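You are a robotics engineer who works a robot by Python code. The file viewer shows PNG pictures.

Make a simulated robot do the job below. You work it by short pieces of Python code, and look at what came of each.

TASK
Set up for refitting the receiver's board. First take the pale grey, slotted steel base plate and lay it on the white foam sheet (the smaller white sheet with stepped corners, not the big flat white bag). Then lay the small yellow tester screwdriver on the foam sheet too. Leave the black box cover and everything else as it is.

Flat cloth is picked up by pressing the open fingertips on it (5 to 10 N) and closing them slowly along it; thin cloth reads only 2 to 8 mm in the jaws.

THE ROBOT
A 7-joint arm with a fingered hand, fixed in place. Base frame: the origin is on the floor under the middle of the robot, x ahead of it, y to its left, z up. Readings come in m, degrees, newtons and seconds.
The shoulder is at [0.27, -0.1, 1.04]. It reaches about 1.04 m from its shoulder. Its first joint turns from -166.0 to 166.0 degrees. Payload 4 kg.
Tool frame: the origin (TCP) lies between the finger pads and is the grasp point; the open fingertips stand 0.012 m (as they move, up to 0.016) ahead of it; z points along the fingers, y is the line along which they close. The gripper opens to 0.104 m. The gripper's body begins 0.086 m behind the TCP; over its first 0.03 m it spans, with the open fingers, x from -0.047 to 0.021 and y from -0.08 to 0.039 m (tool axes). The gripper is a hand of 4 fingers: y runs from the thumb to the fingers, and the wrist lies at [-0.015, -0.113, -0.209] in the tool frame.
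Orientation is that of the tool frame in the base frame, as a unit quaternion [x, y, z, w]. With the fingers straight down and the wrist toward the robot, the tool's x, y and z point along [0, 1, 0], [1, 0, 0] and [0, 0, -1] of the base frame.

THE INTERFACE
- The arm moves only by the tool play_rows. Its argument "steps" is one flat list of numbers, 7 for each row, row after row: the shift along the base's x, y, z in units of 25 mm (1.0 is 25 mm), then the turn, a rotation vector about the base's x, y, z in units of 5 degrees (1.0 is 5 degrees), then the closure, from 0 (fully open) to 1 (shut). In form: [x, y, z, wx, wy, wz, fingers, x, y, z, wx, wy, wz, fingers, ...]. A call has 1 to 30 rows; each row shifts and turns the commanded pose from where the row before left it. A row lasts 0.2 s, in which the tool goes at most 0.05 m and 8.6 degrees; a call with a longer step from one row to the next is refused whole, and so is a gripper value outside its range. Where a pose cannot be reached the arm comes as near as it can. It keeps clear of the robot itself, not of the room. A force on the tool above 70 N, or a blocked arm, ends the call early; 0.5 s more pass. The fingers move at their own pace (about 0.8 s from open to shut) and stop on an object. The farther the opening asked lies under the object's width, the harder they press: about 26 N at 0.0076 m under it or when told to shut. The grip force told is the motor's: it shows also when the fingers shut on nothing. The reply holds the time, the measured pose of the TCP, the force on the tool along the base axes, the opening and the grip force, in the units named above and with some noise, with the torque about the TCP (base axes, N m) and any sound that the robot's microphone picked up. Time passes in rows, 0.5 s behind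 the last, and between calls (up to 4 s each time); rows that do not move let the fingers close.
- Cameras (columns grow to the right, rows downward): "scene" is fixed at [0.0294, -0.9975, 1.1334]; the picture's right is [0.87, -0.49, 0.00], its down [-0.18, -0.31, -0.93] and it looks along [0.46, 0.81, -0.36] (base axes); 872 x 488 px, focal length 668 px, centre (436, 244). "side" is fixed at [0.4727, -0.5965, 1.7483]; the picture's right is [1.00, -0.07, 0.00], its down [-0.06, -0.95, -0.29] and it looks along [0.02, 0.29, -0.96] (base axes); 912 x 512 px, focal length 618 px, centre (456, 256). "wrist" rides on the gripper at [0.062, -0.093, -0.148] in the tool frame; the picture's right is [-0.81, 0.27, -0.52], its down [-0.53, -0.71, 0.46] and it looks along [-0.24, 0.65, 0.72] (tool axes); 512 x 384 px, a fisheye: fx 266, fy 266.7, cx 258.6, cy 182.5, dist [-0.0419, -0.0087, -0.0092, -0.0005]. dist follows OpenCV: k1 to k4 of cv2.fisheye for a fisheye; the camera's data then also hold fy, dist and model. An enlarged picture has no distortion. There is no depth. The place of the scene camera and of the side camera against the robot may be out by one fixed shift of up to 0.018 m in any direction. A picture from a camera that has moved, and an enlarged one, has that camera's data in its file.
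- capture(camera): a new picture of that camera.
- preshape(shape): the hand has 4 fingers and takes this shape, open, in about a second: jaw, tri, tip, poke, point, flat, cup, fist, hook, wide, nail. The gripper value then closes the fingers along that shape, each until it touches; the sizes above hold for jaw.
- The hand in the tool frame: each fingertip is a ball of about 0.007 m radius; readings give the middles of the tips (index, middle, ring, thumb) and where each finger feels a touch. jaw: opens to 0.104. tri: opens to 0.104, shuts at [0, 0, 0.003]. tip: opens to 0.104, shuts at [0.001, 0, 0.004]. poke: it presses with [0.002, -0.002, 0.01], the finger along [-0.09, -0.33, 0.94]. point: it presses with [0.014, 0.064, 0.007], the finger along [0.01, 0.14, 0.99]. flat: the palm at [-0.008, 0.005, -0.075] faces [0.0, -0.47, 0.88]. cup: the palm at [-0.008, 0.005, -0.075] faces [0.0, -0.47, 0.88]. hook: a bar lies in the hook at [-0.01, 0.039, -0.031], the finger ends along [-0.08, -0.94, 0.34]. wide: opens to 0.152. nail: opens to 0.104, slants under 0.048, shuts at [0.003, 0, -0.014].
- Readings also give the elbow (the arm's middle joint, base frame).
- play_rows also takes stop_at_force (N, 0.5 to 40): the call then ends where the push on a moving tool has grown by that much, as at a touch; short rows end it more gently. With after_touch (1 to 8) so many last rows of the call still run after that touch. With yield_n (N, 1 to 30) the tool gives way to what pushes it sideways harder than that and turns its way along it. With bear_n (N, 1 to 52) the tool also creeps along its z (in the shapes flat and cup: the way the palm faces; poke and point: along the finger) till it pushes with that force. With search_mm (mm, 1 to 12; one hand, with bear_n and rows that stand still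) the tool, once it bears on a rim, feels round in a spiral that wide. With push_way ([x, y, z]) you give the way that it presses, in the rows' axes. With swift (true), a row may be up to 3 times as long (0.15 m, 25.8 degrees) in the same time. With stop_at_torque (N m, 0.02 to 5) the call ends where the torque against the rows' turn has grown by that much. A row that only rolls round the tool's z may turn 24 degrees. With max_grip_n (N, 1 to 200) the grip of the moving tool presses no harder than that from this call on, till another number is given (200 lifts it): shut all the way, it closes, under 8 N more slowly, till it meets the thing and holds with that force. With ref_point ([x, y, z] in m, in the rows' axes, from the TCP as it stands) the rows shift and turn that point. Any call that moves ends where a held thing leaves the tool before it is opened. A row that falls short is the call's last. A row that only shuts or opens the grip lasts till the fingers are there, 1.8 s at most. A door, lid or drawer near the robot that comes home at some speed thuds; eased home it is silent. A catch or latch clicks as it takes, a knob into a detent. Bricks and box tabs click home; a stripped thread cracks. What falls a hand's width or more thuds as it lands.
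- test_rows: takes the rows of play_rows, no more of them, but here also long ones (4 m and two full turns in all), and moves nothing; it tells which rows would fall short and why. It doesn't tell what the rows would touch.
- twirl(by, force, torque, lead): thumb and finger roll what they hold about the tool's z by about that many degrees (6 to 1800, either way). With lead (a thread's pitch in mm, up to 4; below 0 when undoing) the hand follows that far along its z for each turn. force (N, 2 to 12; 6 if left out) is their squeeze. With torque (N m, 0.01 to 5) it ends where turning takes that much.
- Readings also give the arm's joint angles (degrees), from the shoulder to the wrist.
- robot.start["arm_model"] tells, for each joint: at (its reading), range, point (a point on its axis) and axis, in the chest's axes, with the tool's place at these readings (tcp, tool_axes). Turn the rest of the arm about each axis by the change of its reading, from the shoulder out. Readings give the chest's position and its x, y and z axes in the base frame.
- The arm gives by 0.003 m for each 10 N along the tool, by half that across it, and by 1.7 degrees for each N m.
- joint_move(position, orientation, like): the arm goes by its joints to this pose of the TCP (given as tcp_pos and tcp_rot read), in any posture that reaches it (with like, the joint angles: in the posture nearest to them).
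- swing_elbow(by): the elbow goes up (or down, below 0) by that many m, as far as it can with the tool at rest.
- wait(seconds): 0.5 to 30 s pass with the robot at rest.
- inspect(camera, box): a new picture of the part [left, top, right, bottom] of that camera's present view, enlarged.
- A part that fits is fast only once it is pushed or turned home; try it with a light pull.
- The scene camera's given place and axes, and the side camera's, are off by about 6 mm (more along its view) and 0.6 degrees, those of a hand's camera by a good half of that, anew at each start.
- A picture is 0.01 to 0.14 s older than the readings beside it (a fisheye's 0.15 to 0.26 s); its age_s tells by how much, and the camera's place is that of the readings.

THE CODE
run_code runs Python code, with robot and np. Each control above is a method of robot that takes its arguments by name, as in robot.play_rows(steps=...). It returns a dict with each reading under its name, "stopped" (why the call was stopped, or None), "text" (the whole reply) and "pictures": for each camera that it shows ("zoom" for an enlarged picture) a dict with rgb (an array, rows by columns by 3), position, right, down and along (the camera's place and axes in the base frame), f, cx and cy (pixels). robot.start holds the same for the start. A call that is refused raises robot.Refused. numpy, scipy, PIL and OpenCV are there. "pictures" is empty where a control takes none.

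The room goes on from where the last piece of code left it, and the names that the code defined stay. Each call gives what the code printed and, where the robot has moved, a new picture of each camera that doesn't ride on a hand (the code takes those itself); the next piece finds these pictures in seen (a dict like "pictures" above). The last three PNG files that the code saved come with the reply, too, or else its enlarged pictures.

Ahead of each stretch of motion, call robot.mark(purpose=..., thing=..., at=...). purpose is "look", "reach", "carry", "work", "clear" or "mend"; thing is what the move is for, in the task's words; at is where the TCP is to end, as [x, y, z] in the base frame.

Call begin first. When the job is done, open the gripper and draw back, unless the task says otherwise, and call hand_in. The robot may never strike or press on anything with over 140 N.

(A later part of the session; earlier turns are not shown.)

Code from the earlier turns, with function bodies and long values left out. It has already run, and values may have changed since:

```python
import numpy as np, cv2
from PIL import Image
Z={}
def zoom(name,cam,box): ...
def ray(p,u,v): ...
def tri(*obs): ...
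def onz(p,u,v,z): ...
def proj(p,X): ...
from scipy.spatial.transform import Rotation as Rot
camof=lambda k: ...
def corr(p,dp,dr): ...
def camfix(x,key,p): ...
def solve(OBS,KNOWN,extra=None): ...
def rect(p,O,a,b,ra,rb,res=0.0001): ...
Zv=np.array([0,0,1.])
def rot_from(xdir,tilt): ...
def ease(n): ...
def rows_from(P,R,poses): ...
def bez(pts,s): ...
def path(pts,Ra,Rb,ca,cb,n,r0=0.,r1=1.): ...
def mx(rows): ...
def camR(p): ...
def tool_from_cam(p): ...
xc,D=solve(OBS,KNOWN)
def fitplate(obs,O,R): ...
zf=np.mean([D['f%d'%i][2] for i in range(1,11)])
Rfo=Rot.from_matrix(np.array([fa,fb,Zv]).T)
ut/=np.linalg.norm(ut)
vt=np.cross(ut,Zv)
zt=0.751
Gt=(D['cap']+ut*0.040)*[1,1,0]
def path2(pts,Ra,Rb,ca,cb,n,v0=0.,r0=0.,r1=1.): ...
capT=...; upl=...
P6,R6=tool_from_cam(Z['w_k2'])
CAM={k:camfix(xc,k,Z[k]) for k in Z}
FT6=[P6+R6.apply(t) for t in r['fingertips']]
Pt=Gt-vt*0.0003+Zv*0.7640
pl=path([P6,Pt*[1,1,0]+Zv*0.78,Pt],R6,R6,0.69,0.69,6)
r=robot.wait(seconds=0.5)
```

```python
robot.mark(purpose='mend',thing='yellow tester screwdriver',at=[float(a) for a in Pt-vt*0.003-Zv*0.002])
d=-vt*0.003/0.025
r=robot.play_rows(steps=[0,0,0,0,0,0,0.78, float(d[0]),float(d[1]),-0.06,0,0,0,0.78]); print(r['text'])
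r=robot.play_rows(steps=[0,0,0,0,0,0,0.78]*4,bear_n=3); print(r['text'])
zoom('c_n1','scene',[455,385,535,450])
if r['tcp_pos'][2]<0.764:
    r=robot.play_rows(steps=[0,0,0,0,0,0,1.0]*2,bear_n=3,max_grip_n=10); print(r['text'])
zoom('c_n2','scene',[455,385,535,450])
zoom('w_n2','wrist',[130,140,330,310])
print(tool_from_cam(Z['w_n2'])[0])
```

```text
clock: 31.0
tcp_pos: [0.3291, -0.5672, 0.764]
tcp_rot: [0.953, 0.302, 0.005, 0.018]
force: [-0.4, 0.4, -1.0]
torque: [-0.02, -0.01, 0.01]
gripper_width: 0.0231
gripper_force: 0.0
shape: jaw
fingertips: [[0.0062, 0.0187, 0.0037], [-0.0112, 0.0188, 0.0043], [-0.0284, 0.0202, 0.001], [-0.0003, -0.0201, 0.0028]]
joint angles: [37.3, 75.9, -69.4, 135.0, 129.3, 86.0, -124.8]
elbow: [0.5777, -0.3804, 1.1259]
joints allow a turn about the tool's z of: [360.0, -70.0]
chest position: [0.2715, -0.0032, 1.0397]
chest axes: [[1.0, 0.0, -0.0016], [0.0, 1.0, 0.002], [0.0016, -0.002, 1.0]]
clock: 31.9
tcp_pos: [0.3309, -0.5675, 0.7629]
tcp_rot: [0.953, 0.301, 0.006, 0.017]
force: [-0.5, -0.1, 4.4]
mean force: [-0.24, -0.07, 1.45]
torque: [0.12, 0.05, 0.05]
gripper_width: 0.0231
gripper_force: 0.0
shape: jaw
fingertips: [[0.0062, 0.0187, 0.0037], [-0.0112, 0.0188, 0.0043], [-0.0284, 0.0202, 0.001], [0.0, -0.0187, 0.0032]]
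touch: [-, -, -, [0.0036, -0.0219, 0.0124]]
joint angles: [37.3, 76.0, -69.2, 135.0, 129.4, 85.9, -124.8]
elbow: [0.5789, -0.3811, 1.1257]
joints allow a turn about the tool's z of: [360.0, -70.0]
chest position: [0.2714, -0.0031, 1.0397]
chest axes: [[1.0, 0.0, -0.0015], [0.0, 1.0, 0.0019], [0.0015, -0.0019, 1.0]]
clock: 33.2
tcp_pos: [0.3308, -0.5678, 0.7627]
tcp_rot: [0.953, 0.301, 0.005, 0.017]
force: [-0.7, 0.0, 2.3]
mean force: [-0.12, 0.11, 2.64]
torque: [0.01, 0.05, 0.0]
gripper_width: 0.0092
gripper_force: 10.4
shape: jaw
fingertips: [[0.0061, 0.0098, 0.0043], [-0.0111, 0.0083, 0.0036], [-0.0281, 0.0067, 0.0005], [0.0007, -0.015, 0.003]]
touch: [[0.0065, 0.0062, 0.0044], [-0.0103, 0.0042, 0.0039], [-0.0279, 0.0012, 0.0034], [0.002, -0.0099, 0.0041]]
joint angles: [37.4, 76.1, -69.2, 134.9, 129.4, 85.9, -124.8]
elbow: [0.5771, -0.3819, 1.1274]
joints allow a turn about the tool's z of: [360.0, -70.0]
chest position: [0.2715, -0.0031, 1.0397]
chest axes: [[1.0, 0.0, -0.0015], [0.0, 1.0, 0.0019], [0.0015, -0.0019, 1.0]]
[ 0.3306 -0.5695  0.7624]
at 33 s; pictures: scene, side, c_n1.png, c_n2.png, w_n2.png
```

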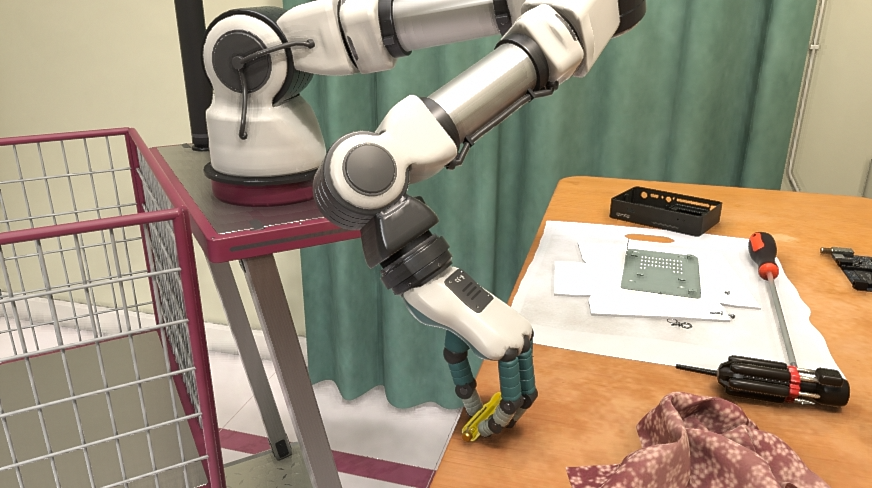

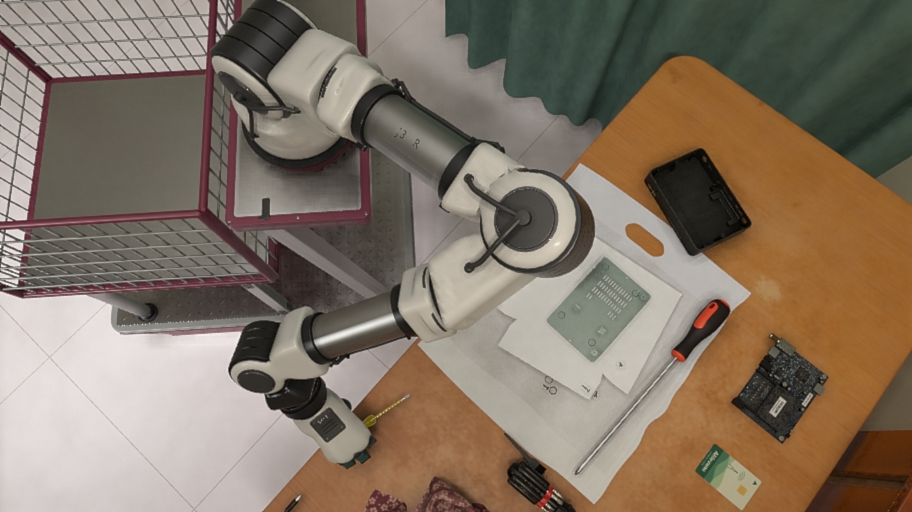

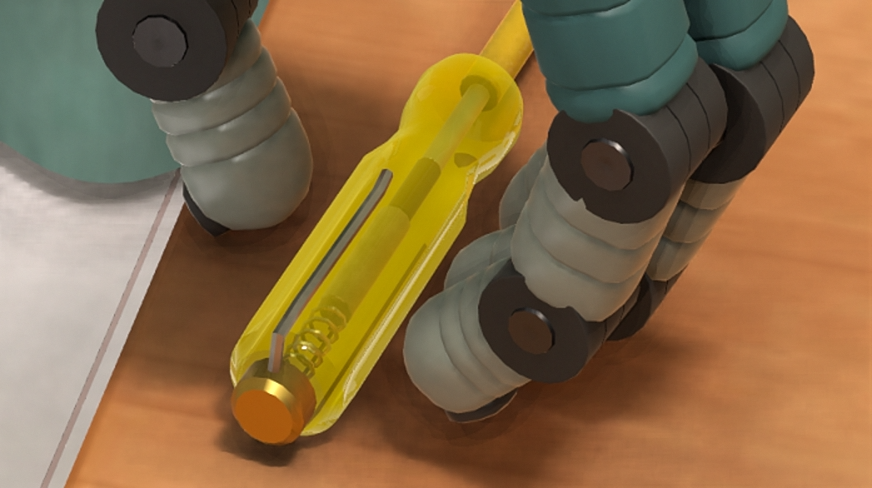

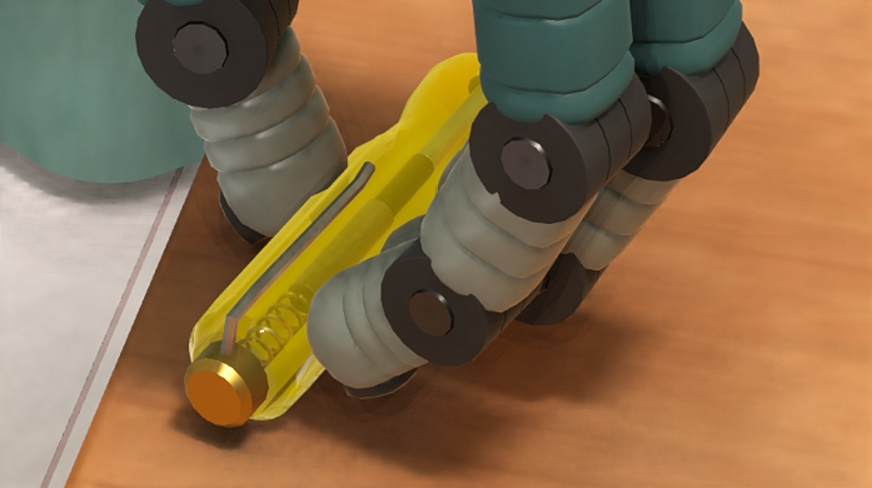

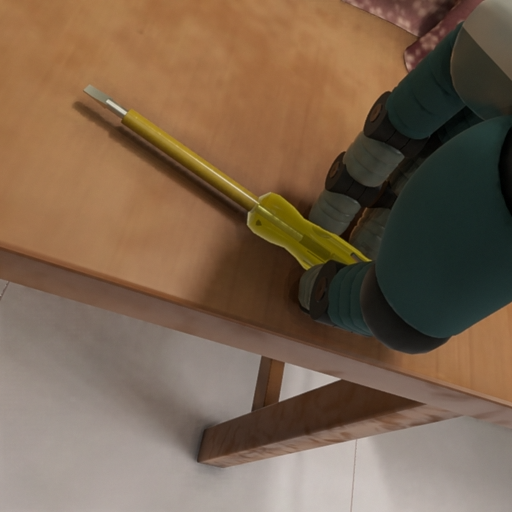

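```python
CAM={k:camfix(xc,k,Z[k]) for k in Z}
P7,R7=tool_from_cam(Z['w_n2'])
tipN=onz(CAM['w_n2'],87,89,0.758); capN=onz(CAM['c_n2'],220,394,0.7577)
un=(tipN-capN)*[1,1,0];print(tipN,capN,np.linalg.norm(un));un/=np.linalg.norm(un)
yaw=np.arctan2(upl[1],upl[0])-np.arctan2(un[1],un[0]);print(np.degrees(yaw))
Rz=Rot.from_rotvec(Zv*yaw)
R8=Rz*R7
P8=capT+Rz.apply((P7-capN)*[1,1,0]); P8[2]=P7[2]+(zf-zt)+0.0005
P8h=P8+Zv*0.012
lift=[(P7+Zv*0.004,R7,1),(P7+Zv*0.011,R7,1)]
Pa=lift[-1][0]
mid=(Pa+P8h)/2+vt*0.07; mid[2]=0.80
pl=lift+path2([Pa,Pa+Zv*0.04+vt*0.01,mid,P8h+Zv*0.045,P8h],R7,R8,1,1,16,0.3,0.08,0.92)
rows=rows_from(P7,R7,pl);print(mx(rows),P8)
for p,_,c in pl: print(p)
t=robot.test_rows(steps=rows)['text'];print(t)
assert 'every row' in t
robot.mark(purpose='carry',thing='yellow tester screwdriver',at=[float(a) for a in P8])
r=robot.play_rows(steps=rows); print(r['text'])
zoom('c_o','scene',[530,220,720,330])
zoom('s_o','side',[470,215,700,410])
zoom('w_o','wrist',[110,120,350,320])
print(tool_from_cam(Z['w_o'])[0],P8h)
```

```text
[ 0.4092 -0.5211  0.758 ] [ 0.2941 -0.5869  0.7577] 0.13255407941007488
12.729256409264522
(18, np.float64(0.03469992452906195), np.float64(1.3866894681289041)) [ 0.6307 -0.3824  0.7665]
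[ 0.3306 -0.5695  0.7664]
[ 0.3306 -0.5695  0.7734]
[ 0.3372 -0.5702  0.7832]
[ 0.3524 -0.5674  0.7905]
[ 0.373  -0.5614  0.7957]
[ 0.3973 -0.5523  0.7994]
[ 0.4245 -0.5403  0.8022]
[ 0.4534 -0.5256  0.8043]
[ 0.4829 -0.5085  0.8057]
[ 0.512  -0.4896  0.8065]
[ 0.5396 -0.4695  0.8067]
[ 0.5647 -0.4492  0.806 ]
[ 0.5867 -0.4297  0.8044]
[ 0.6048 -0.4119  0.8013]
[ 0.6186 -0.397   0.7965]
[ 0.6274 -0.3867  0.7894]
[ 0.6305 -0.3827  0.7816]
[ 0.6307 -0.3824  0.7785]
every row is in reach
fingertips at the last pose, as now bent (base frame): [[0.642, -0.384, 0.775], [0.63, -0.396, 0.775], [0.617, -0.407, 0.777], [0.62, -0.371, 0.775]]
clock: 37.3
tcp_pos: [0.6318, -0.3807, 0.7778]
tcp_rot: [0.914, 0.404, 0.008, 0.018]
force: [0.4, 0.1, -0.1]
torque: [-0.01, 0.01, -0.02]
gripper_width: 0.0076
gripper_force: 6.9
shape: jaw
fingertips: [[0.0058, 0.0089, 0.0035], [-0.0113, 0.0087, 0.003], [-0.0285, 0.0037, -0.0003], [0.0009, -0.0127, 0.0022]]
touch: [[0.0064, 0.0042, 0.0059], [-0.0108, 0.003, 0.0044], -, [0.001, -0.0073, 0.0051]]
joint angles: [-17.1, 67.8, -66.4, 142.1, 140.3, 59.5, -104.1]
elbow: [0.6599, -0.0177, 1.1873]
joints allow a turn about the tool's z of: [340.0, -100.0]
chest position: [0.2717, -0.001, 1.0385]
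chest axes: [[1.0, 0.0001, -0.0018], [-0.0001, 1.0, 0.0009], [0.0018, -0.0009, 1.0]]
[ 0.6323 -0.3821  0.7773] [ 0.6307 -0.3824  0.7785]
at 37 s; pictures: scene, side, c_o.png, s_o.png, w_o.png
```

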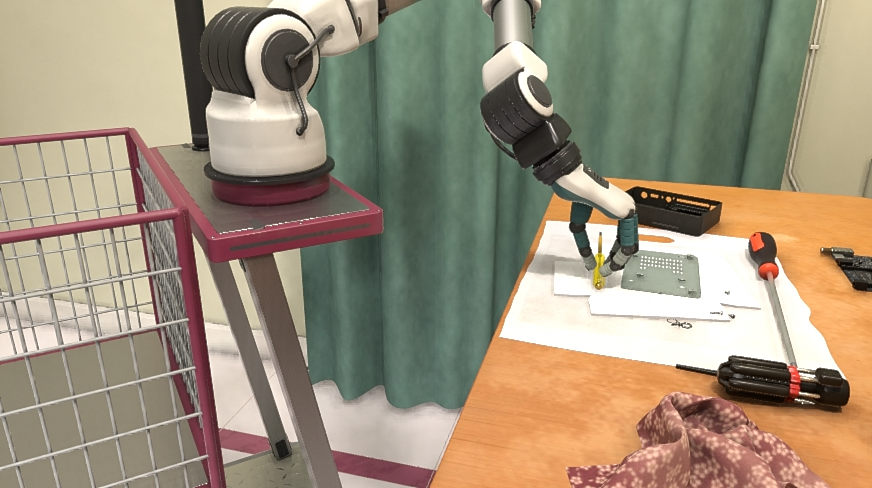

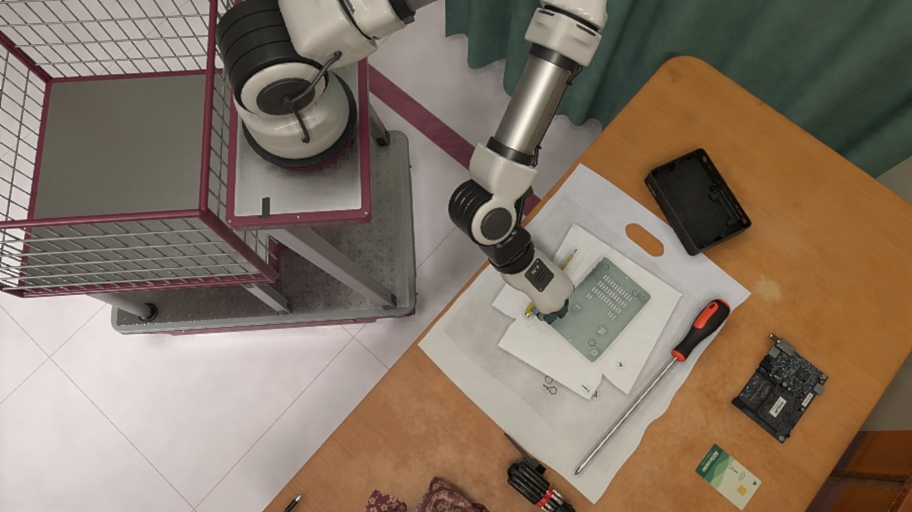

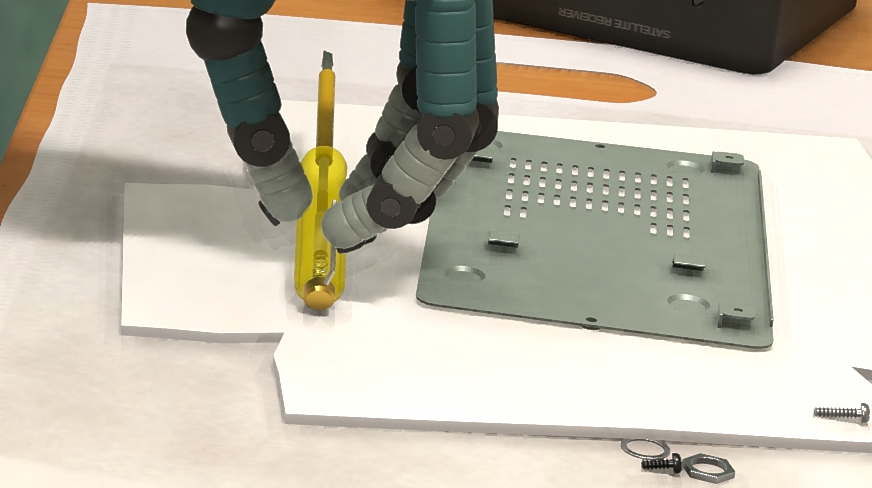

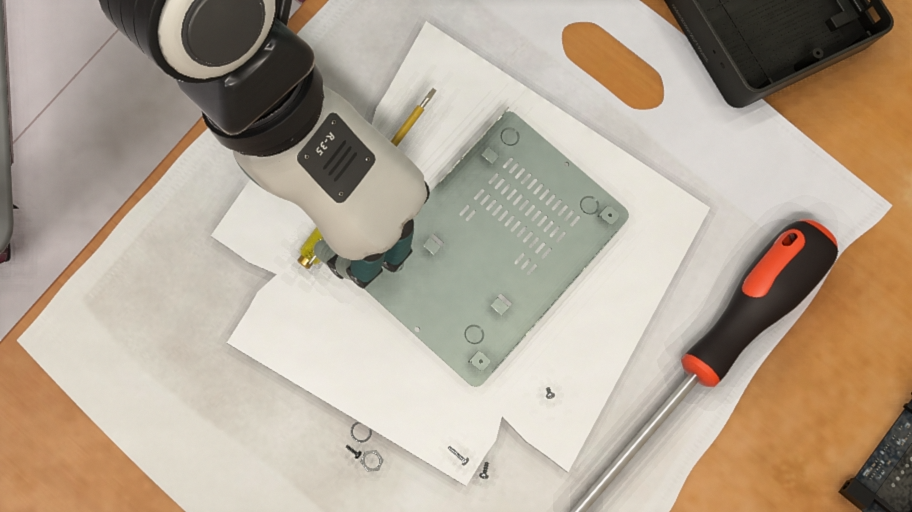

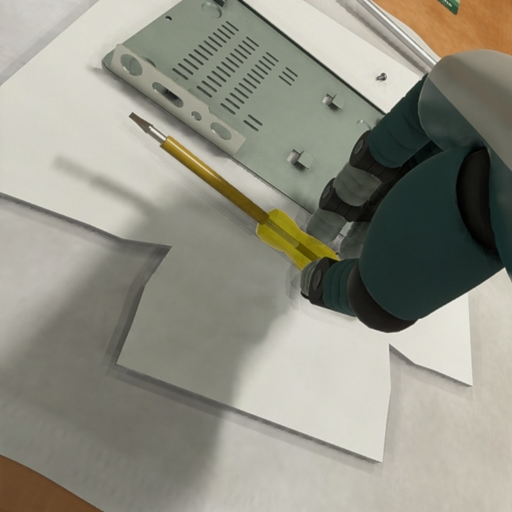

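```python
CAM={k:camfix(xc,k,Z[k]) for k in Z}
tipO,e1=tri((CAM['c_o'],327,52),(CAM['s_o'],434,89),(CAM['w_o'],130,114))
capO,e2=tri((CAM['c_o'],320,297),(CAM['s_o'],303,263))
F=lambda X:Rfo.inv().apply(X-D['f1']*[1,1,0]-Zv*zf)
print(F(tipO),e1,F(capO),e2,np.linalg.norm(tipO-capO))
ax=(tipO-capO)/np.linalg.norm(tipO-capO);print('pitch',np.degrees(np.arcsin(ax[2])),'yaw',np.degrees(np.arctan2(ax[1],ax[0])))
P9,R9=tool_from_cam(Z['w_o'])
print(F(P9),[F(P9+R9.apply(t)) for t in r['fingertips']])
print('axis pt in tool',R9.inv().apply(capO+ax*0.04-P9))
```

```text
[ 0.0291 -0.0478  0.0355] [array([-0.2, -0. , -0.3]), array([0.3, 0.6, 0.2]), array([-0.1, -0.5,  0.1])] [ 0.0243 -0.1782  0.0062] [array([-0.2,  0.2,  0. ]), array([ 0.2, -0.2, -0. ])] 0.13376279757626616
pitch 12.652347638004521 yaw 48.04446949167689
[ 0.0274 -0.1392  0.0227] [array([ 0.0366, -0.1337,  0.0195]), array([ 0.0357, -0.1508,  0.02  ]), array([ 0.0299, -0.1678,  0.0231]), array([ 0.0148, -0.1378,  0.02  ])]
axis pt in tool [-0.0001 -0.0019  0.0076]
at 37 s; pictures: none, as the robot has not moved
```

```python
piv=capO+ax*0.006
h=np.cross(ax,Zv);h/=np.linalg.norm(h)
ang=-np.arcsin(ax[2])
pl=[]
for e in ease(6):
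    Rq=Rot.from_rotvec(h*ang*e)
    pl.append((piv+Rq.apply(P9-piv)-Zv*0.001*e,Rq*R9,1))
print(Rq.apply(ax),F(pl[-1][0]),[F(pl[-1][0]+pl[-1][1].apply(t)) for t in r['fingertips']])
P10,R10,_=pl[-1]
up=[(P10+Zv*0.06,R10,.75),(P10+Zv*0.13-ut*0.03,R10,0)]
t=robot.test_rows(steps=rows_from(P9,R9,pl+up))['text'];print(t)
assert 'every row' in t or 'row 8' in t
robot.mark(purpose='carry',thing='yellow tester screwdriver',at=[float(a) for a in P10])
r=robot.play_rows(steps=rows_from(P9,R9,pl),stop_at_force=3); print(r['text'])
zoom('c_r','scene',[550,225,660,315])
zoom('s_r','side',[470,215,700,410])
zoom('w_r','wrist',[110,120,350,320])
```

```text
[0.6686 0.7437 0.    ] [ 0.0275 -0.1367  0.014 ] [array([ 0.0367, -0.1321,  0.0096]), array([ 0.0358, -0.1486,  0.0139]), array([ 0.0301, -0.1645,  0.0207]), array([ 0.0149, -0.1359,  0.0112])]
every row is in reach
fingertips at the last pose, as now bent (base frame): [[0.618, -0.399, 0.895], [0.606, -0.411, 0.899], [0.592, -0.419, 0.907], [0.598, -0.388, 0.897]]
clock: 39.0
tcp_pos: [0.633, -0.3794, 0.7708]
tcp_rot: [0.908, 0.403, -0.091, 0.063]
force: [0.3, 0.6, 2.4]
torque: [-0.03, 0.03, 0.02]
gripper_width: 0.0057
gripper_force: 7.6
shape: jaw
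fingertips: [[0.0058, 0.0089, 0.0035], [-0.0104, 0.0086, 0.004], [-0.0285, 0.0037, -0.0003], [0.0001, -0.0132, 0.0033]]
touch: [[0.0056, 0.0047, 0.0065], [-0.0106, 0.0044, 0.0063], [-0.0244, 0.0023, 0.0068], [0.0011, -0.0069, 0.0056]]
joint angles: [-26.0, 72.6, -67.8, 141.0, 143.3, 47.8, -103.5]
elbow: [0.6543, 0.0449, 1.1515]
joints allow a turn about the tool's z of: [330.0, -110.0]
chest position: [0.2717, -0.0009, 1.0385]
chest axes: [[1.0, 0.0, -0.0018], [0.0, 1.0, 0.0007], [0.0018, -0.0007, 1.0]]
at 39 s; pictures: scene, side, c_r.png, s_r.png, w_r.png
```

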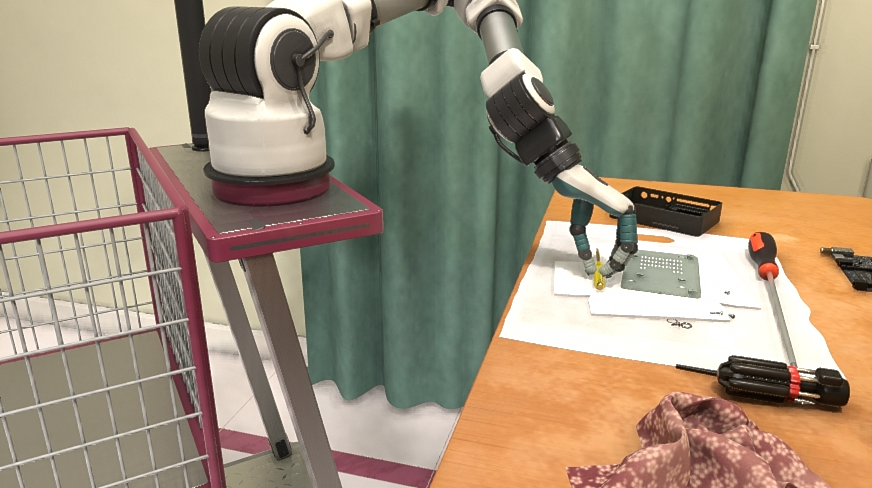

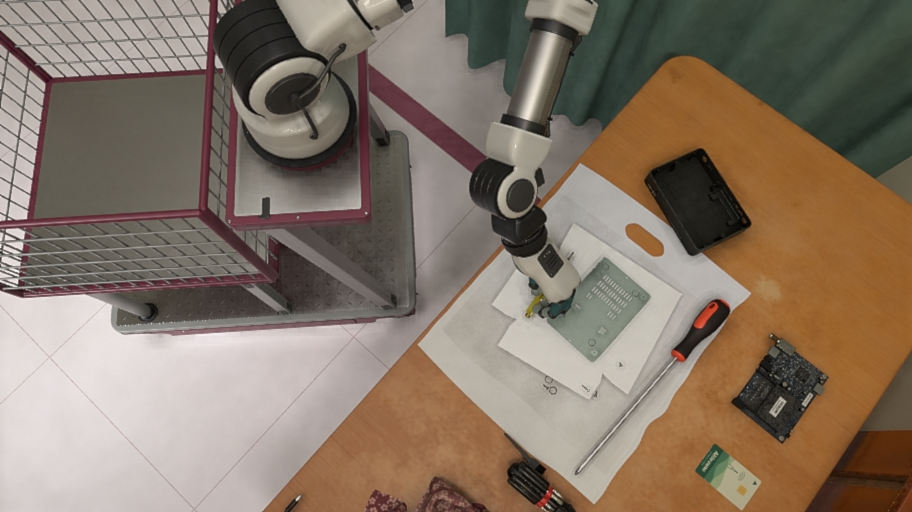

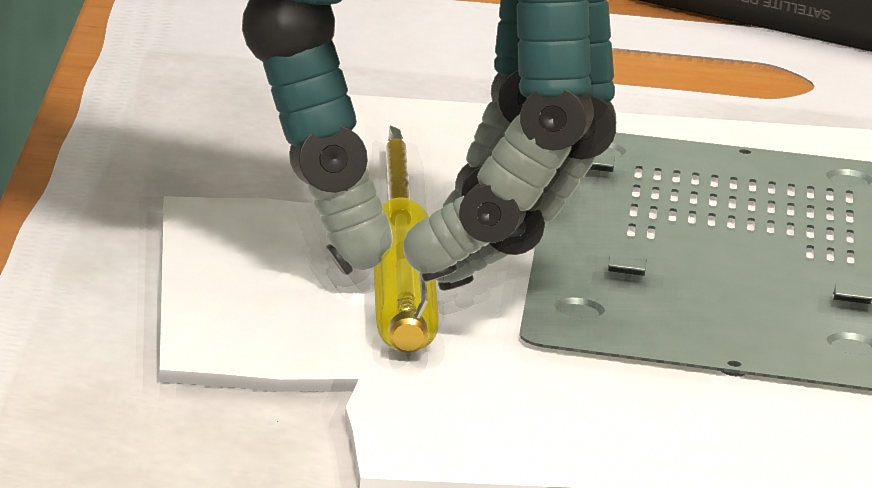

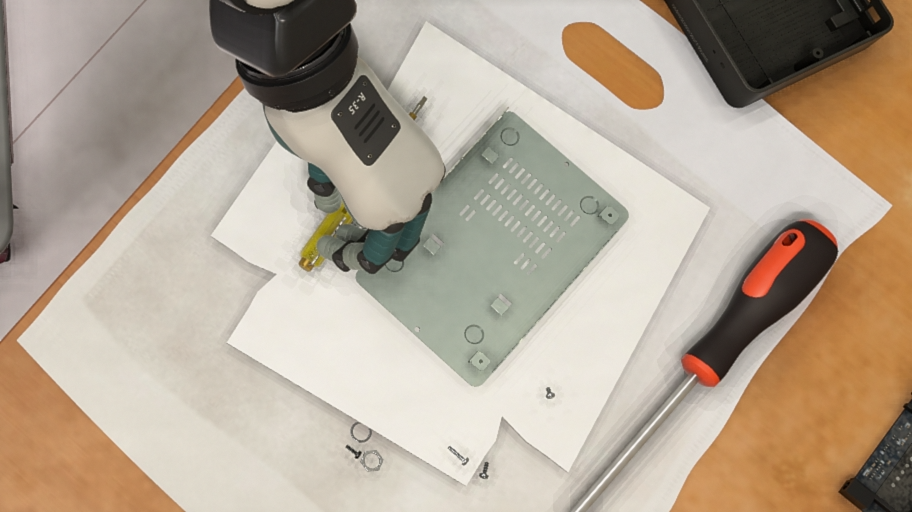

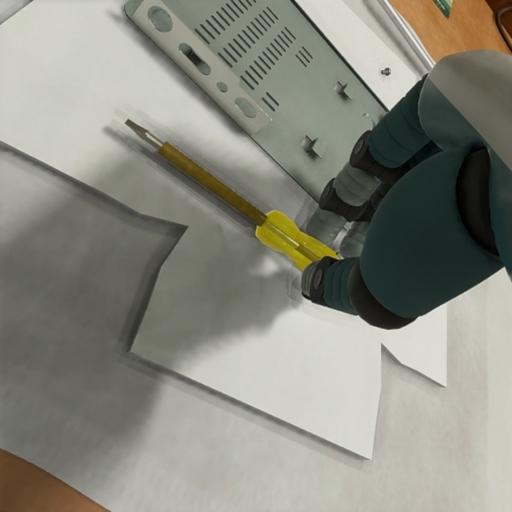

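```python
P11,R11=tool_from_cam(Z['w_r'])
rel=[(P11,R11,0.86),(P11+Zv*0.002,R11,0.78),(P11+Zv*0.010,R11,0.76),(P11+Zv*0.025,R11,0.74)]
Pend=P11+Zv*0.14+ut*0.02
for e,c in zip([0.2,0.42,0.64,0.82,0.94,1.0],[0.66,0.5,0.33,0.17,0.05,0.0]):
    rel.append((P11+Zv*0.025+(Pend-P11-Zv*0.025)*e,R11,c))
rows=rows_from(P11,R11,rel)
t=robot.test_rows(steps=rows)['text'];print(t)
assert 'every row' in t
robot.mark(purpose='clear',thing='yellow tester screwdriver',at=[float(a) for a in Pend])
r=robot.play_rows(steps=rows); print(r['text'])
zoom('c_e','scene',[530,180,800,350])
zoom('s_e','side',[470,205,720,420])
zoom('w_e','wrist',[100,120,360,360])
```

```text
every row is in reach
fingertips at the last pose, as now bent (base frame): [[0.659, -0.37, 0.905], [0.648, -0.383, 0.908], [0.633, -0.391, 0.917], [0.638, -0.36, 0.906]]
clock: 42.1
tcp_pos: [0.6488, -0.3673, 0.9087]
tcp_rot: [0.908, 0.403, -0.09, 0.063]
force: [0.2, 0.6, -0.3]
torque: [-0.01, 0.03, 0.01]
gripper_width: 0.0962
gripper_force: 0.0
shape: jaw
fingertips: [[0.0063, 0.0575, 0.0028], [-0.0112, 0.0587, 0.0038], [-0.0279, 0.0588, 0.0008], [-0.0008, -0.0596, 0.0014]]
joint angles: [-35.8, 48.9, -81.8, 139.4, 115.5, 29.8, -93.8]
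elbow: [0.5553, 0.0564, 1.3144]
joints allow a turn about the tool's z of: [320.0, -250.0]
chest position: [0.2716, -0.0009, 1.0385]
chest axes: [[1.0, 0.0, -0.0017], [0.0, 1.0, 0.0007], [0.0017, -0.0007, 1.0]]
at 43 s; pictures: scene, side, c_e.png, s_e.png, w_e.png
```

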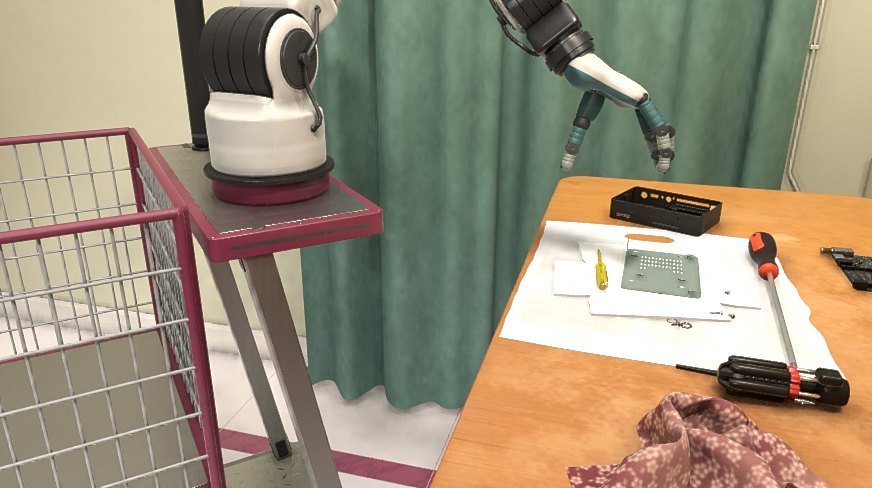

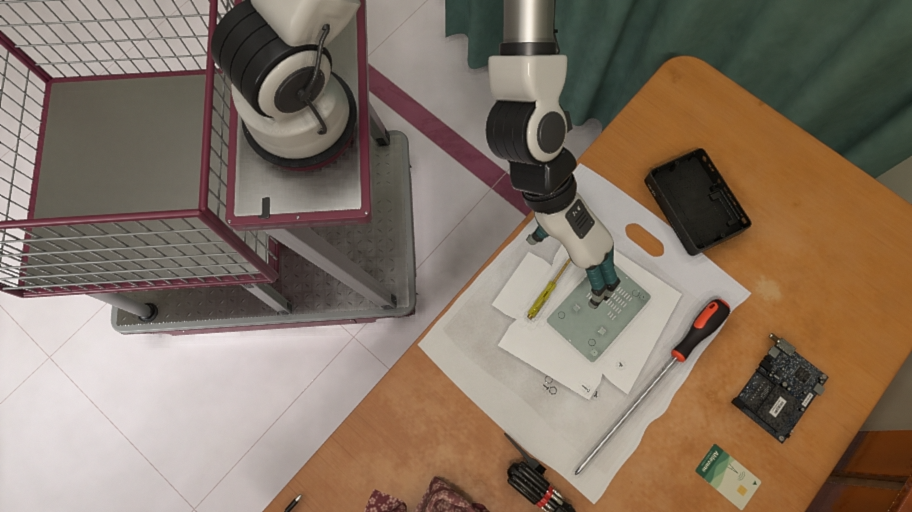

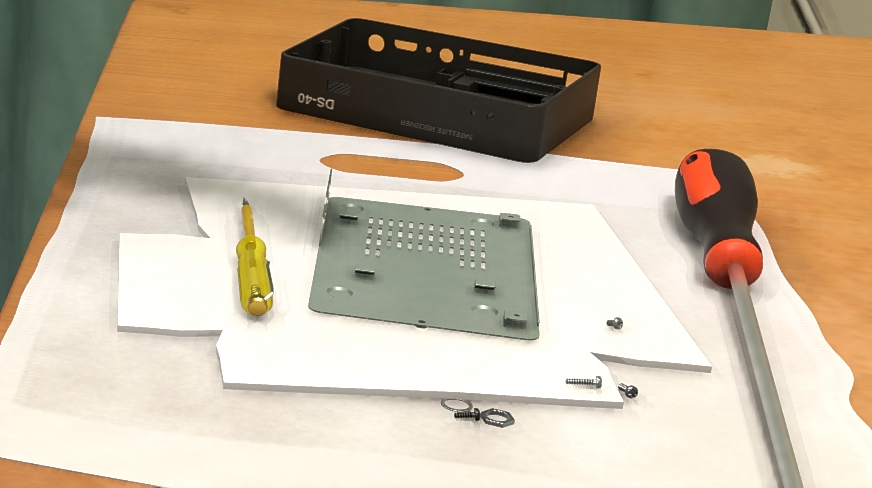

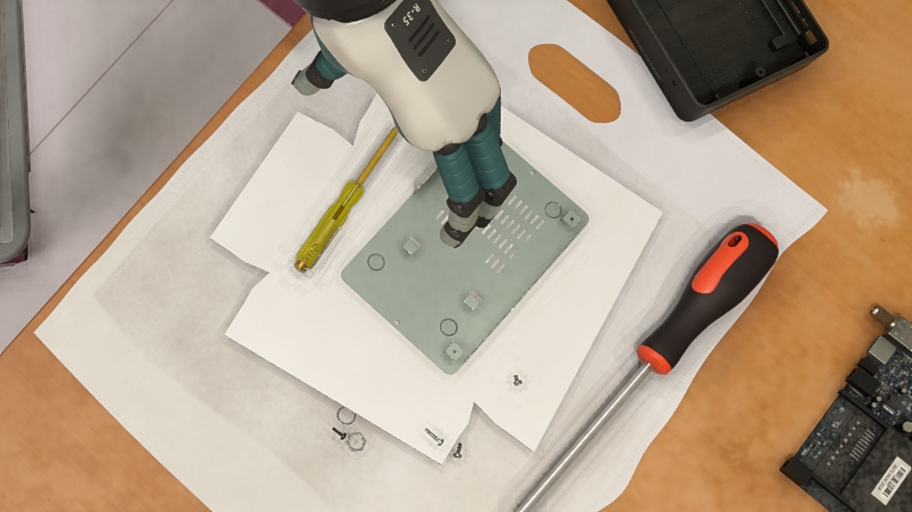

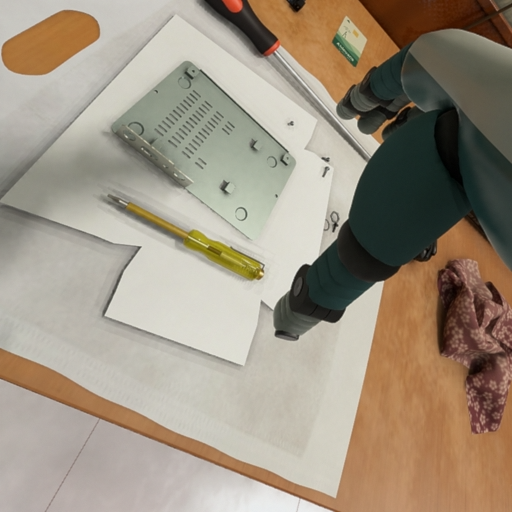

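```python
a=robot.inspect(camera='scene',box=[530,180,800,350])['pictures']['zoom']['rgb']
print('change since last picture',np.abs(cv2.GaussianBlur(a,(5,5),0).astype(int)-cv2.GaussianBlur(Z['c_e']['rgb'],(5,5),0)).max())
ims=[]
for c in ['side','scene']:
    n=robot.capture(camera=c)['pictures'][c]['rgb'];o=robot.start['pictures'][c]['rgb']
    Image.fromarray(((n.astype(int)+o)//2).astype('u1')).save('blend_'+c+'.png')
Image.fromarray(a).save('final.png')
CAM={k:camfix(xc,k,Z[k]) for k in Z}
print('cap',F(tri((CAM['c_e'],258,307),(CAM['s_e'],300,269))[0]),'tip',F(tri((CAM['c_e'],245,199),(CAM['w_e'],108,195))[0]))
```

```text
change since last picture 5
cap [ 0.0299 -0.1796  0.0072] tip [ 0.0289 -0.0458  0.0074]
at 46 s; pictures: blend_side.png, blend_scene.png, final.png
```

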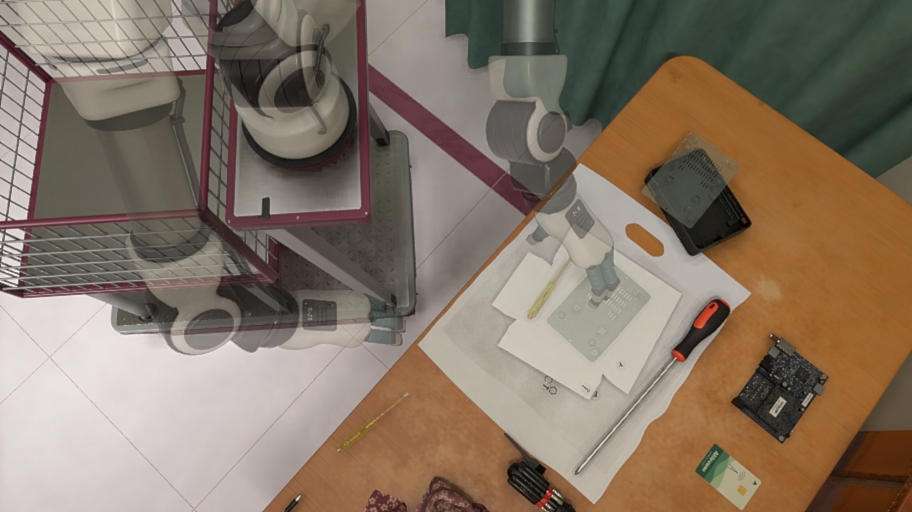

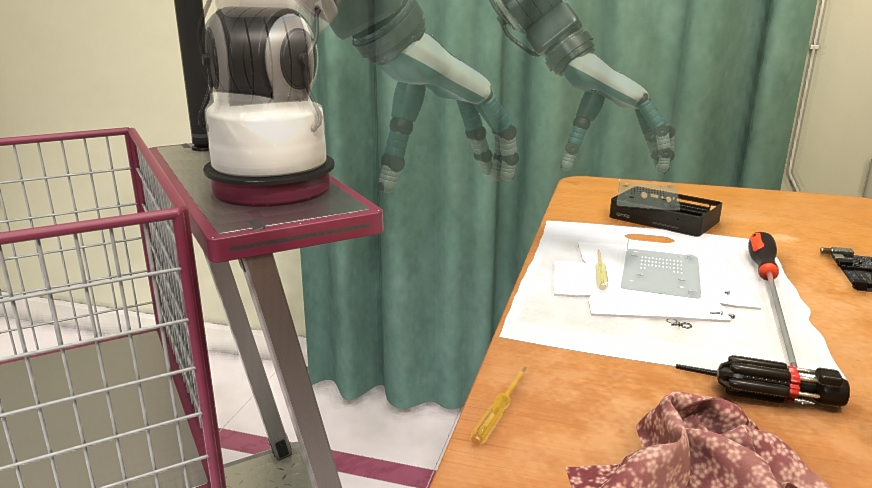

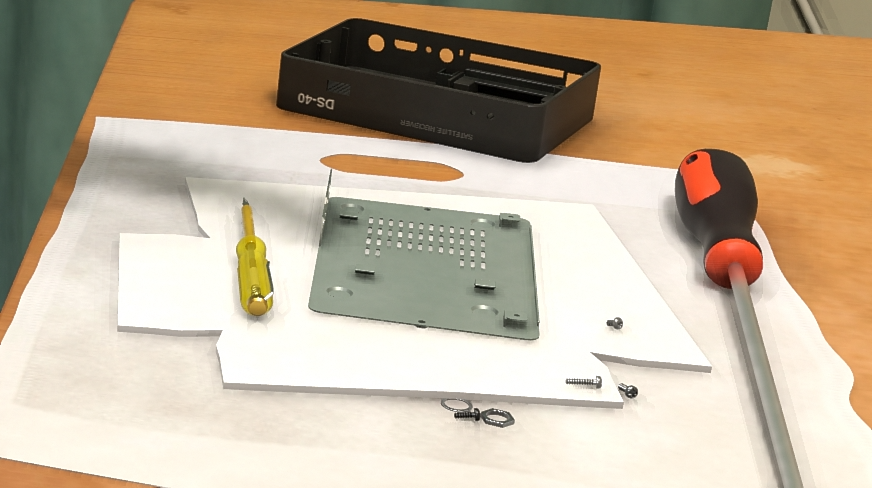

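Request:
hand_in()

```text
Handed in.
```

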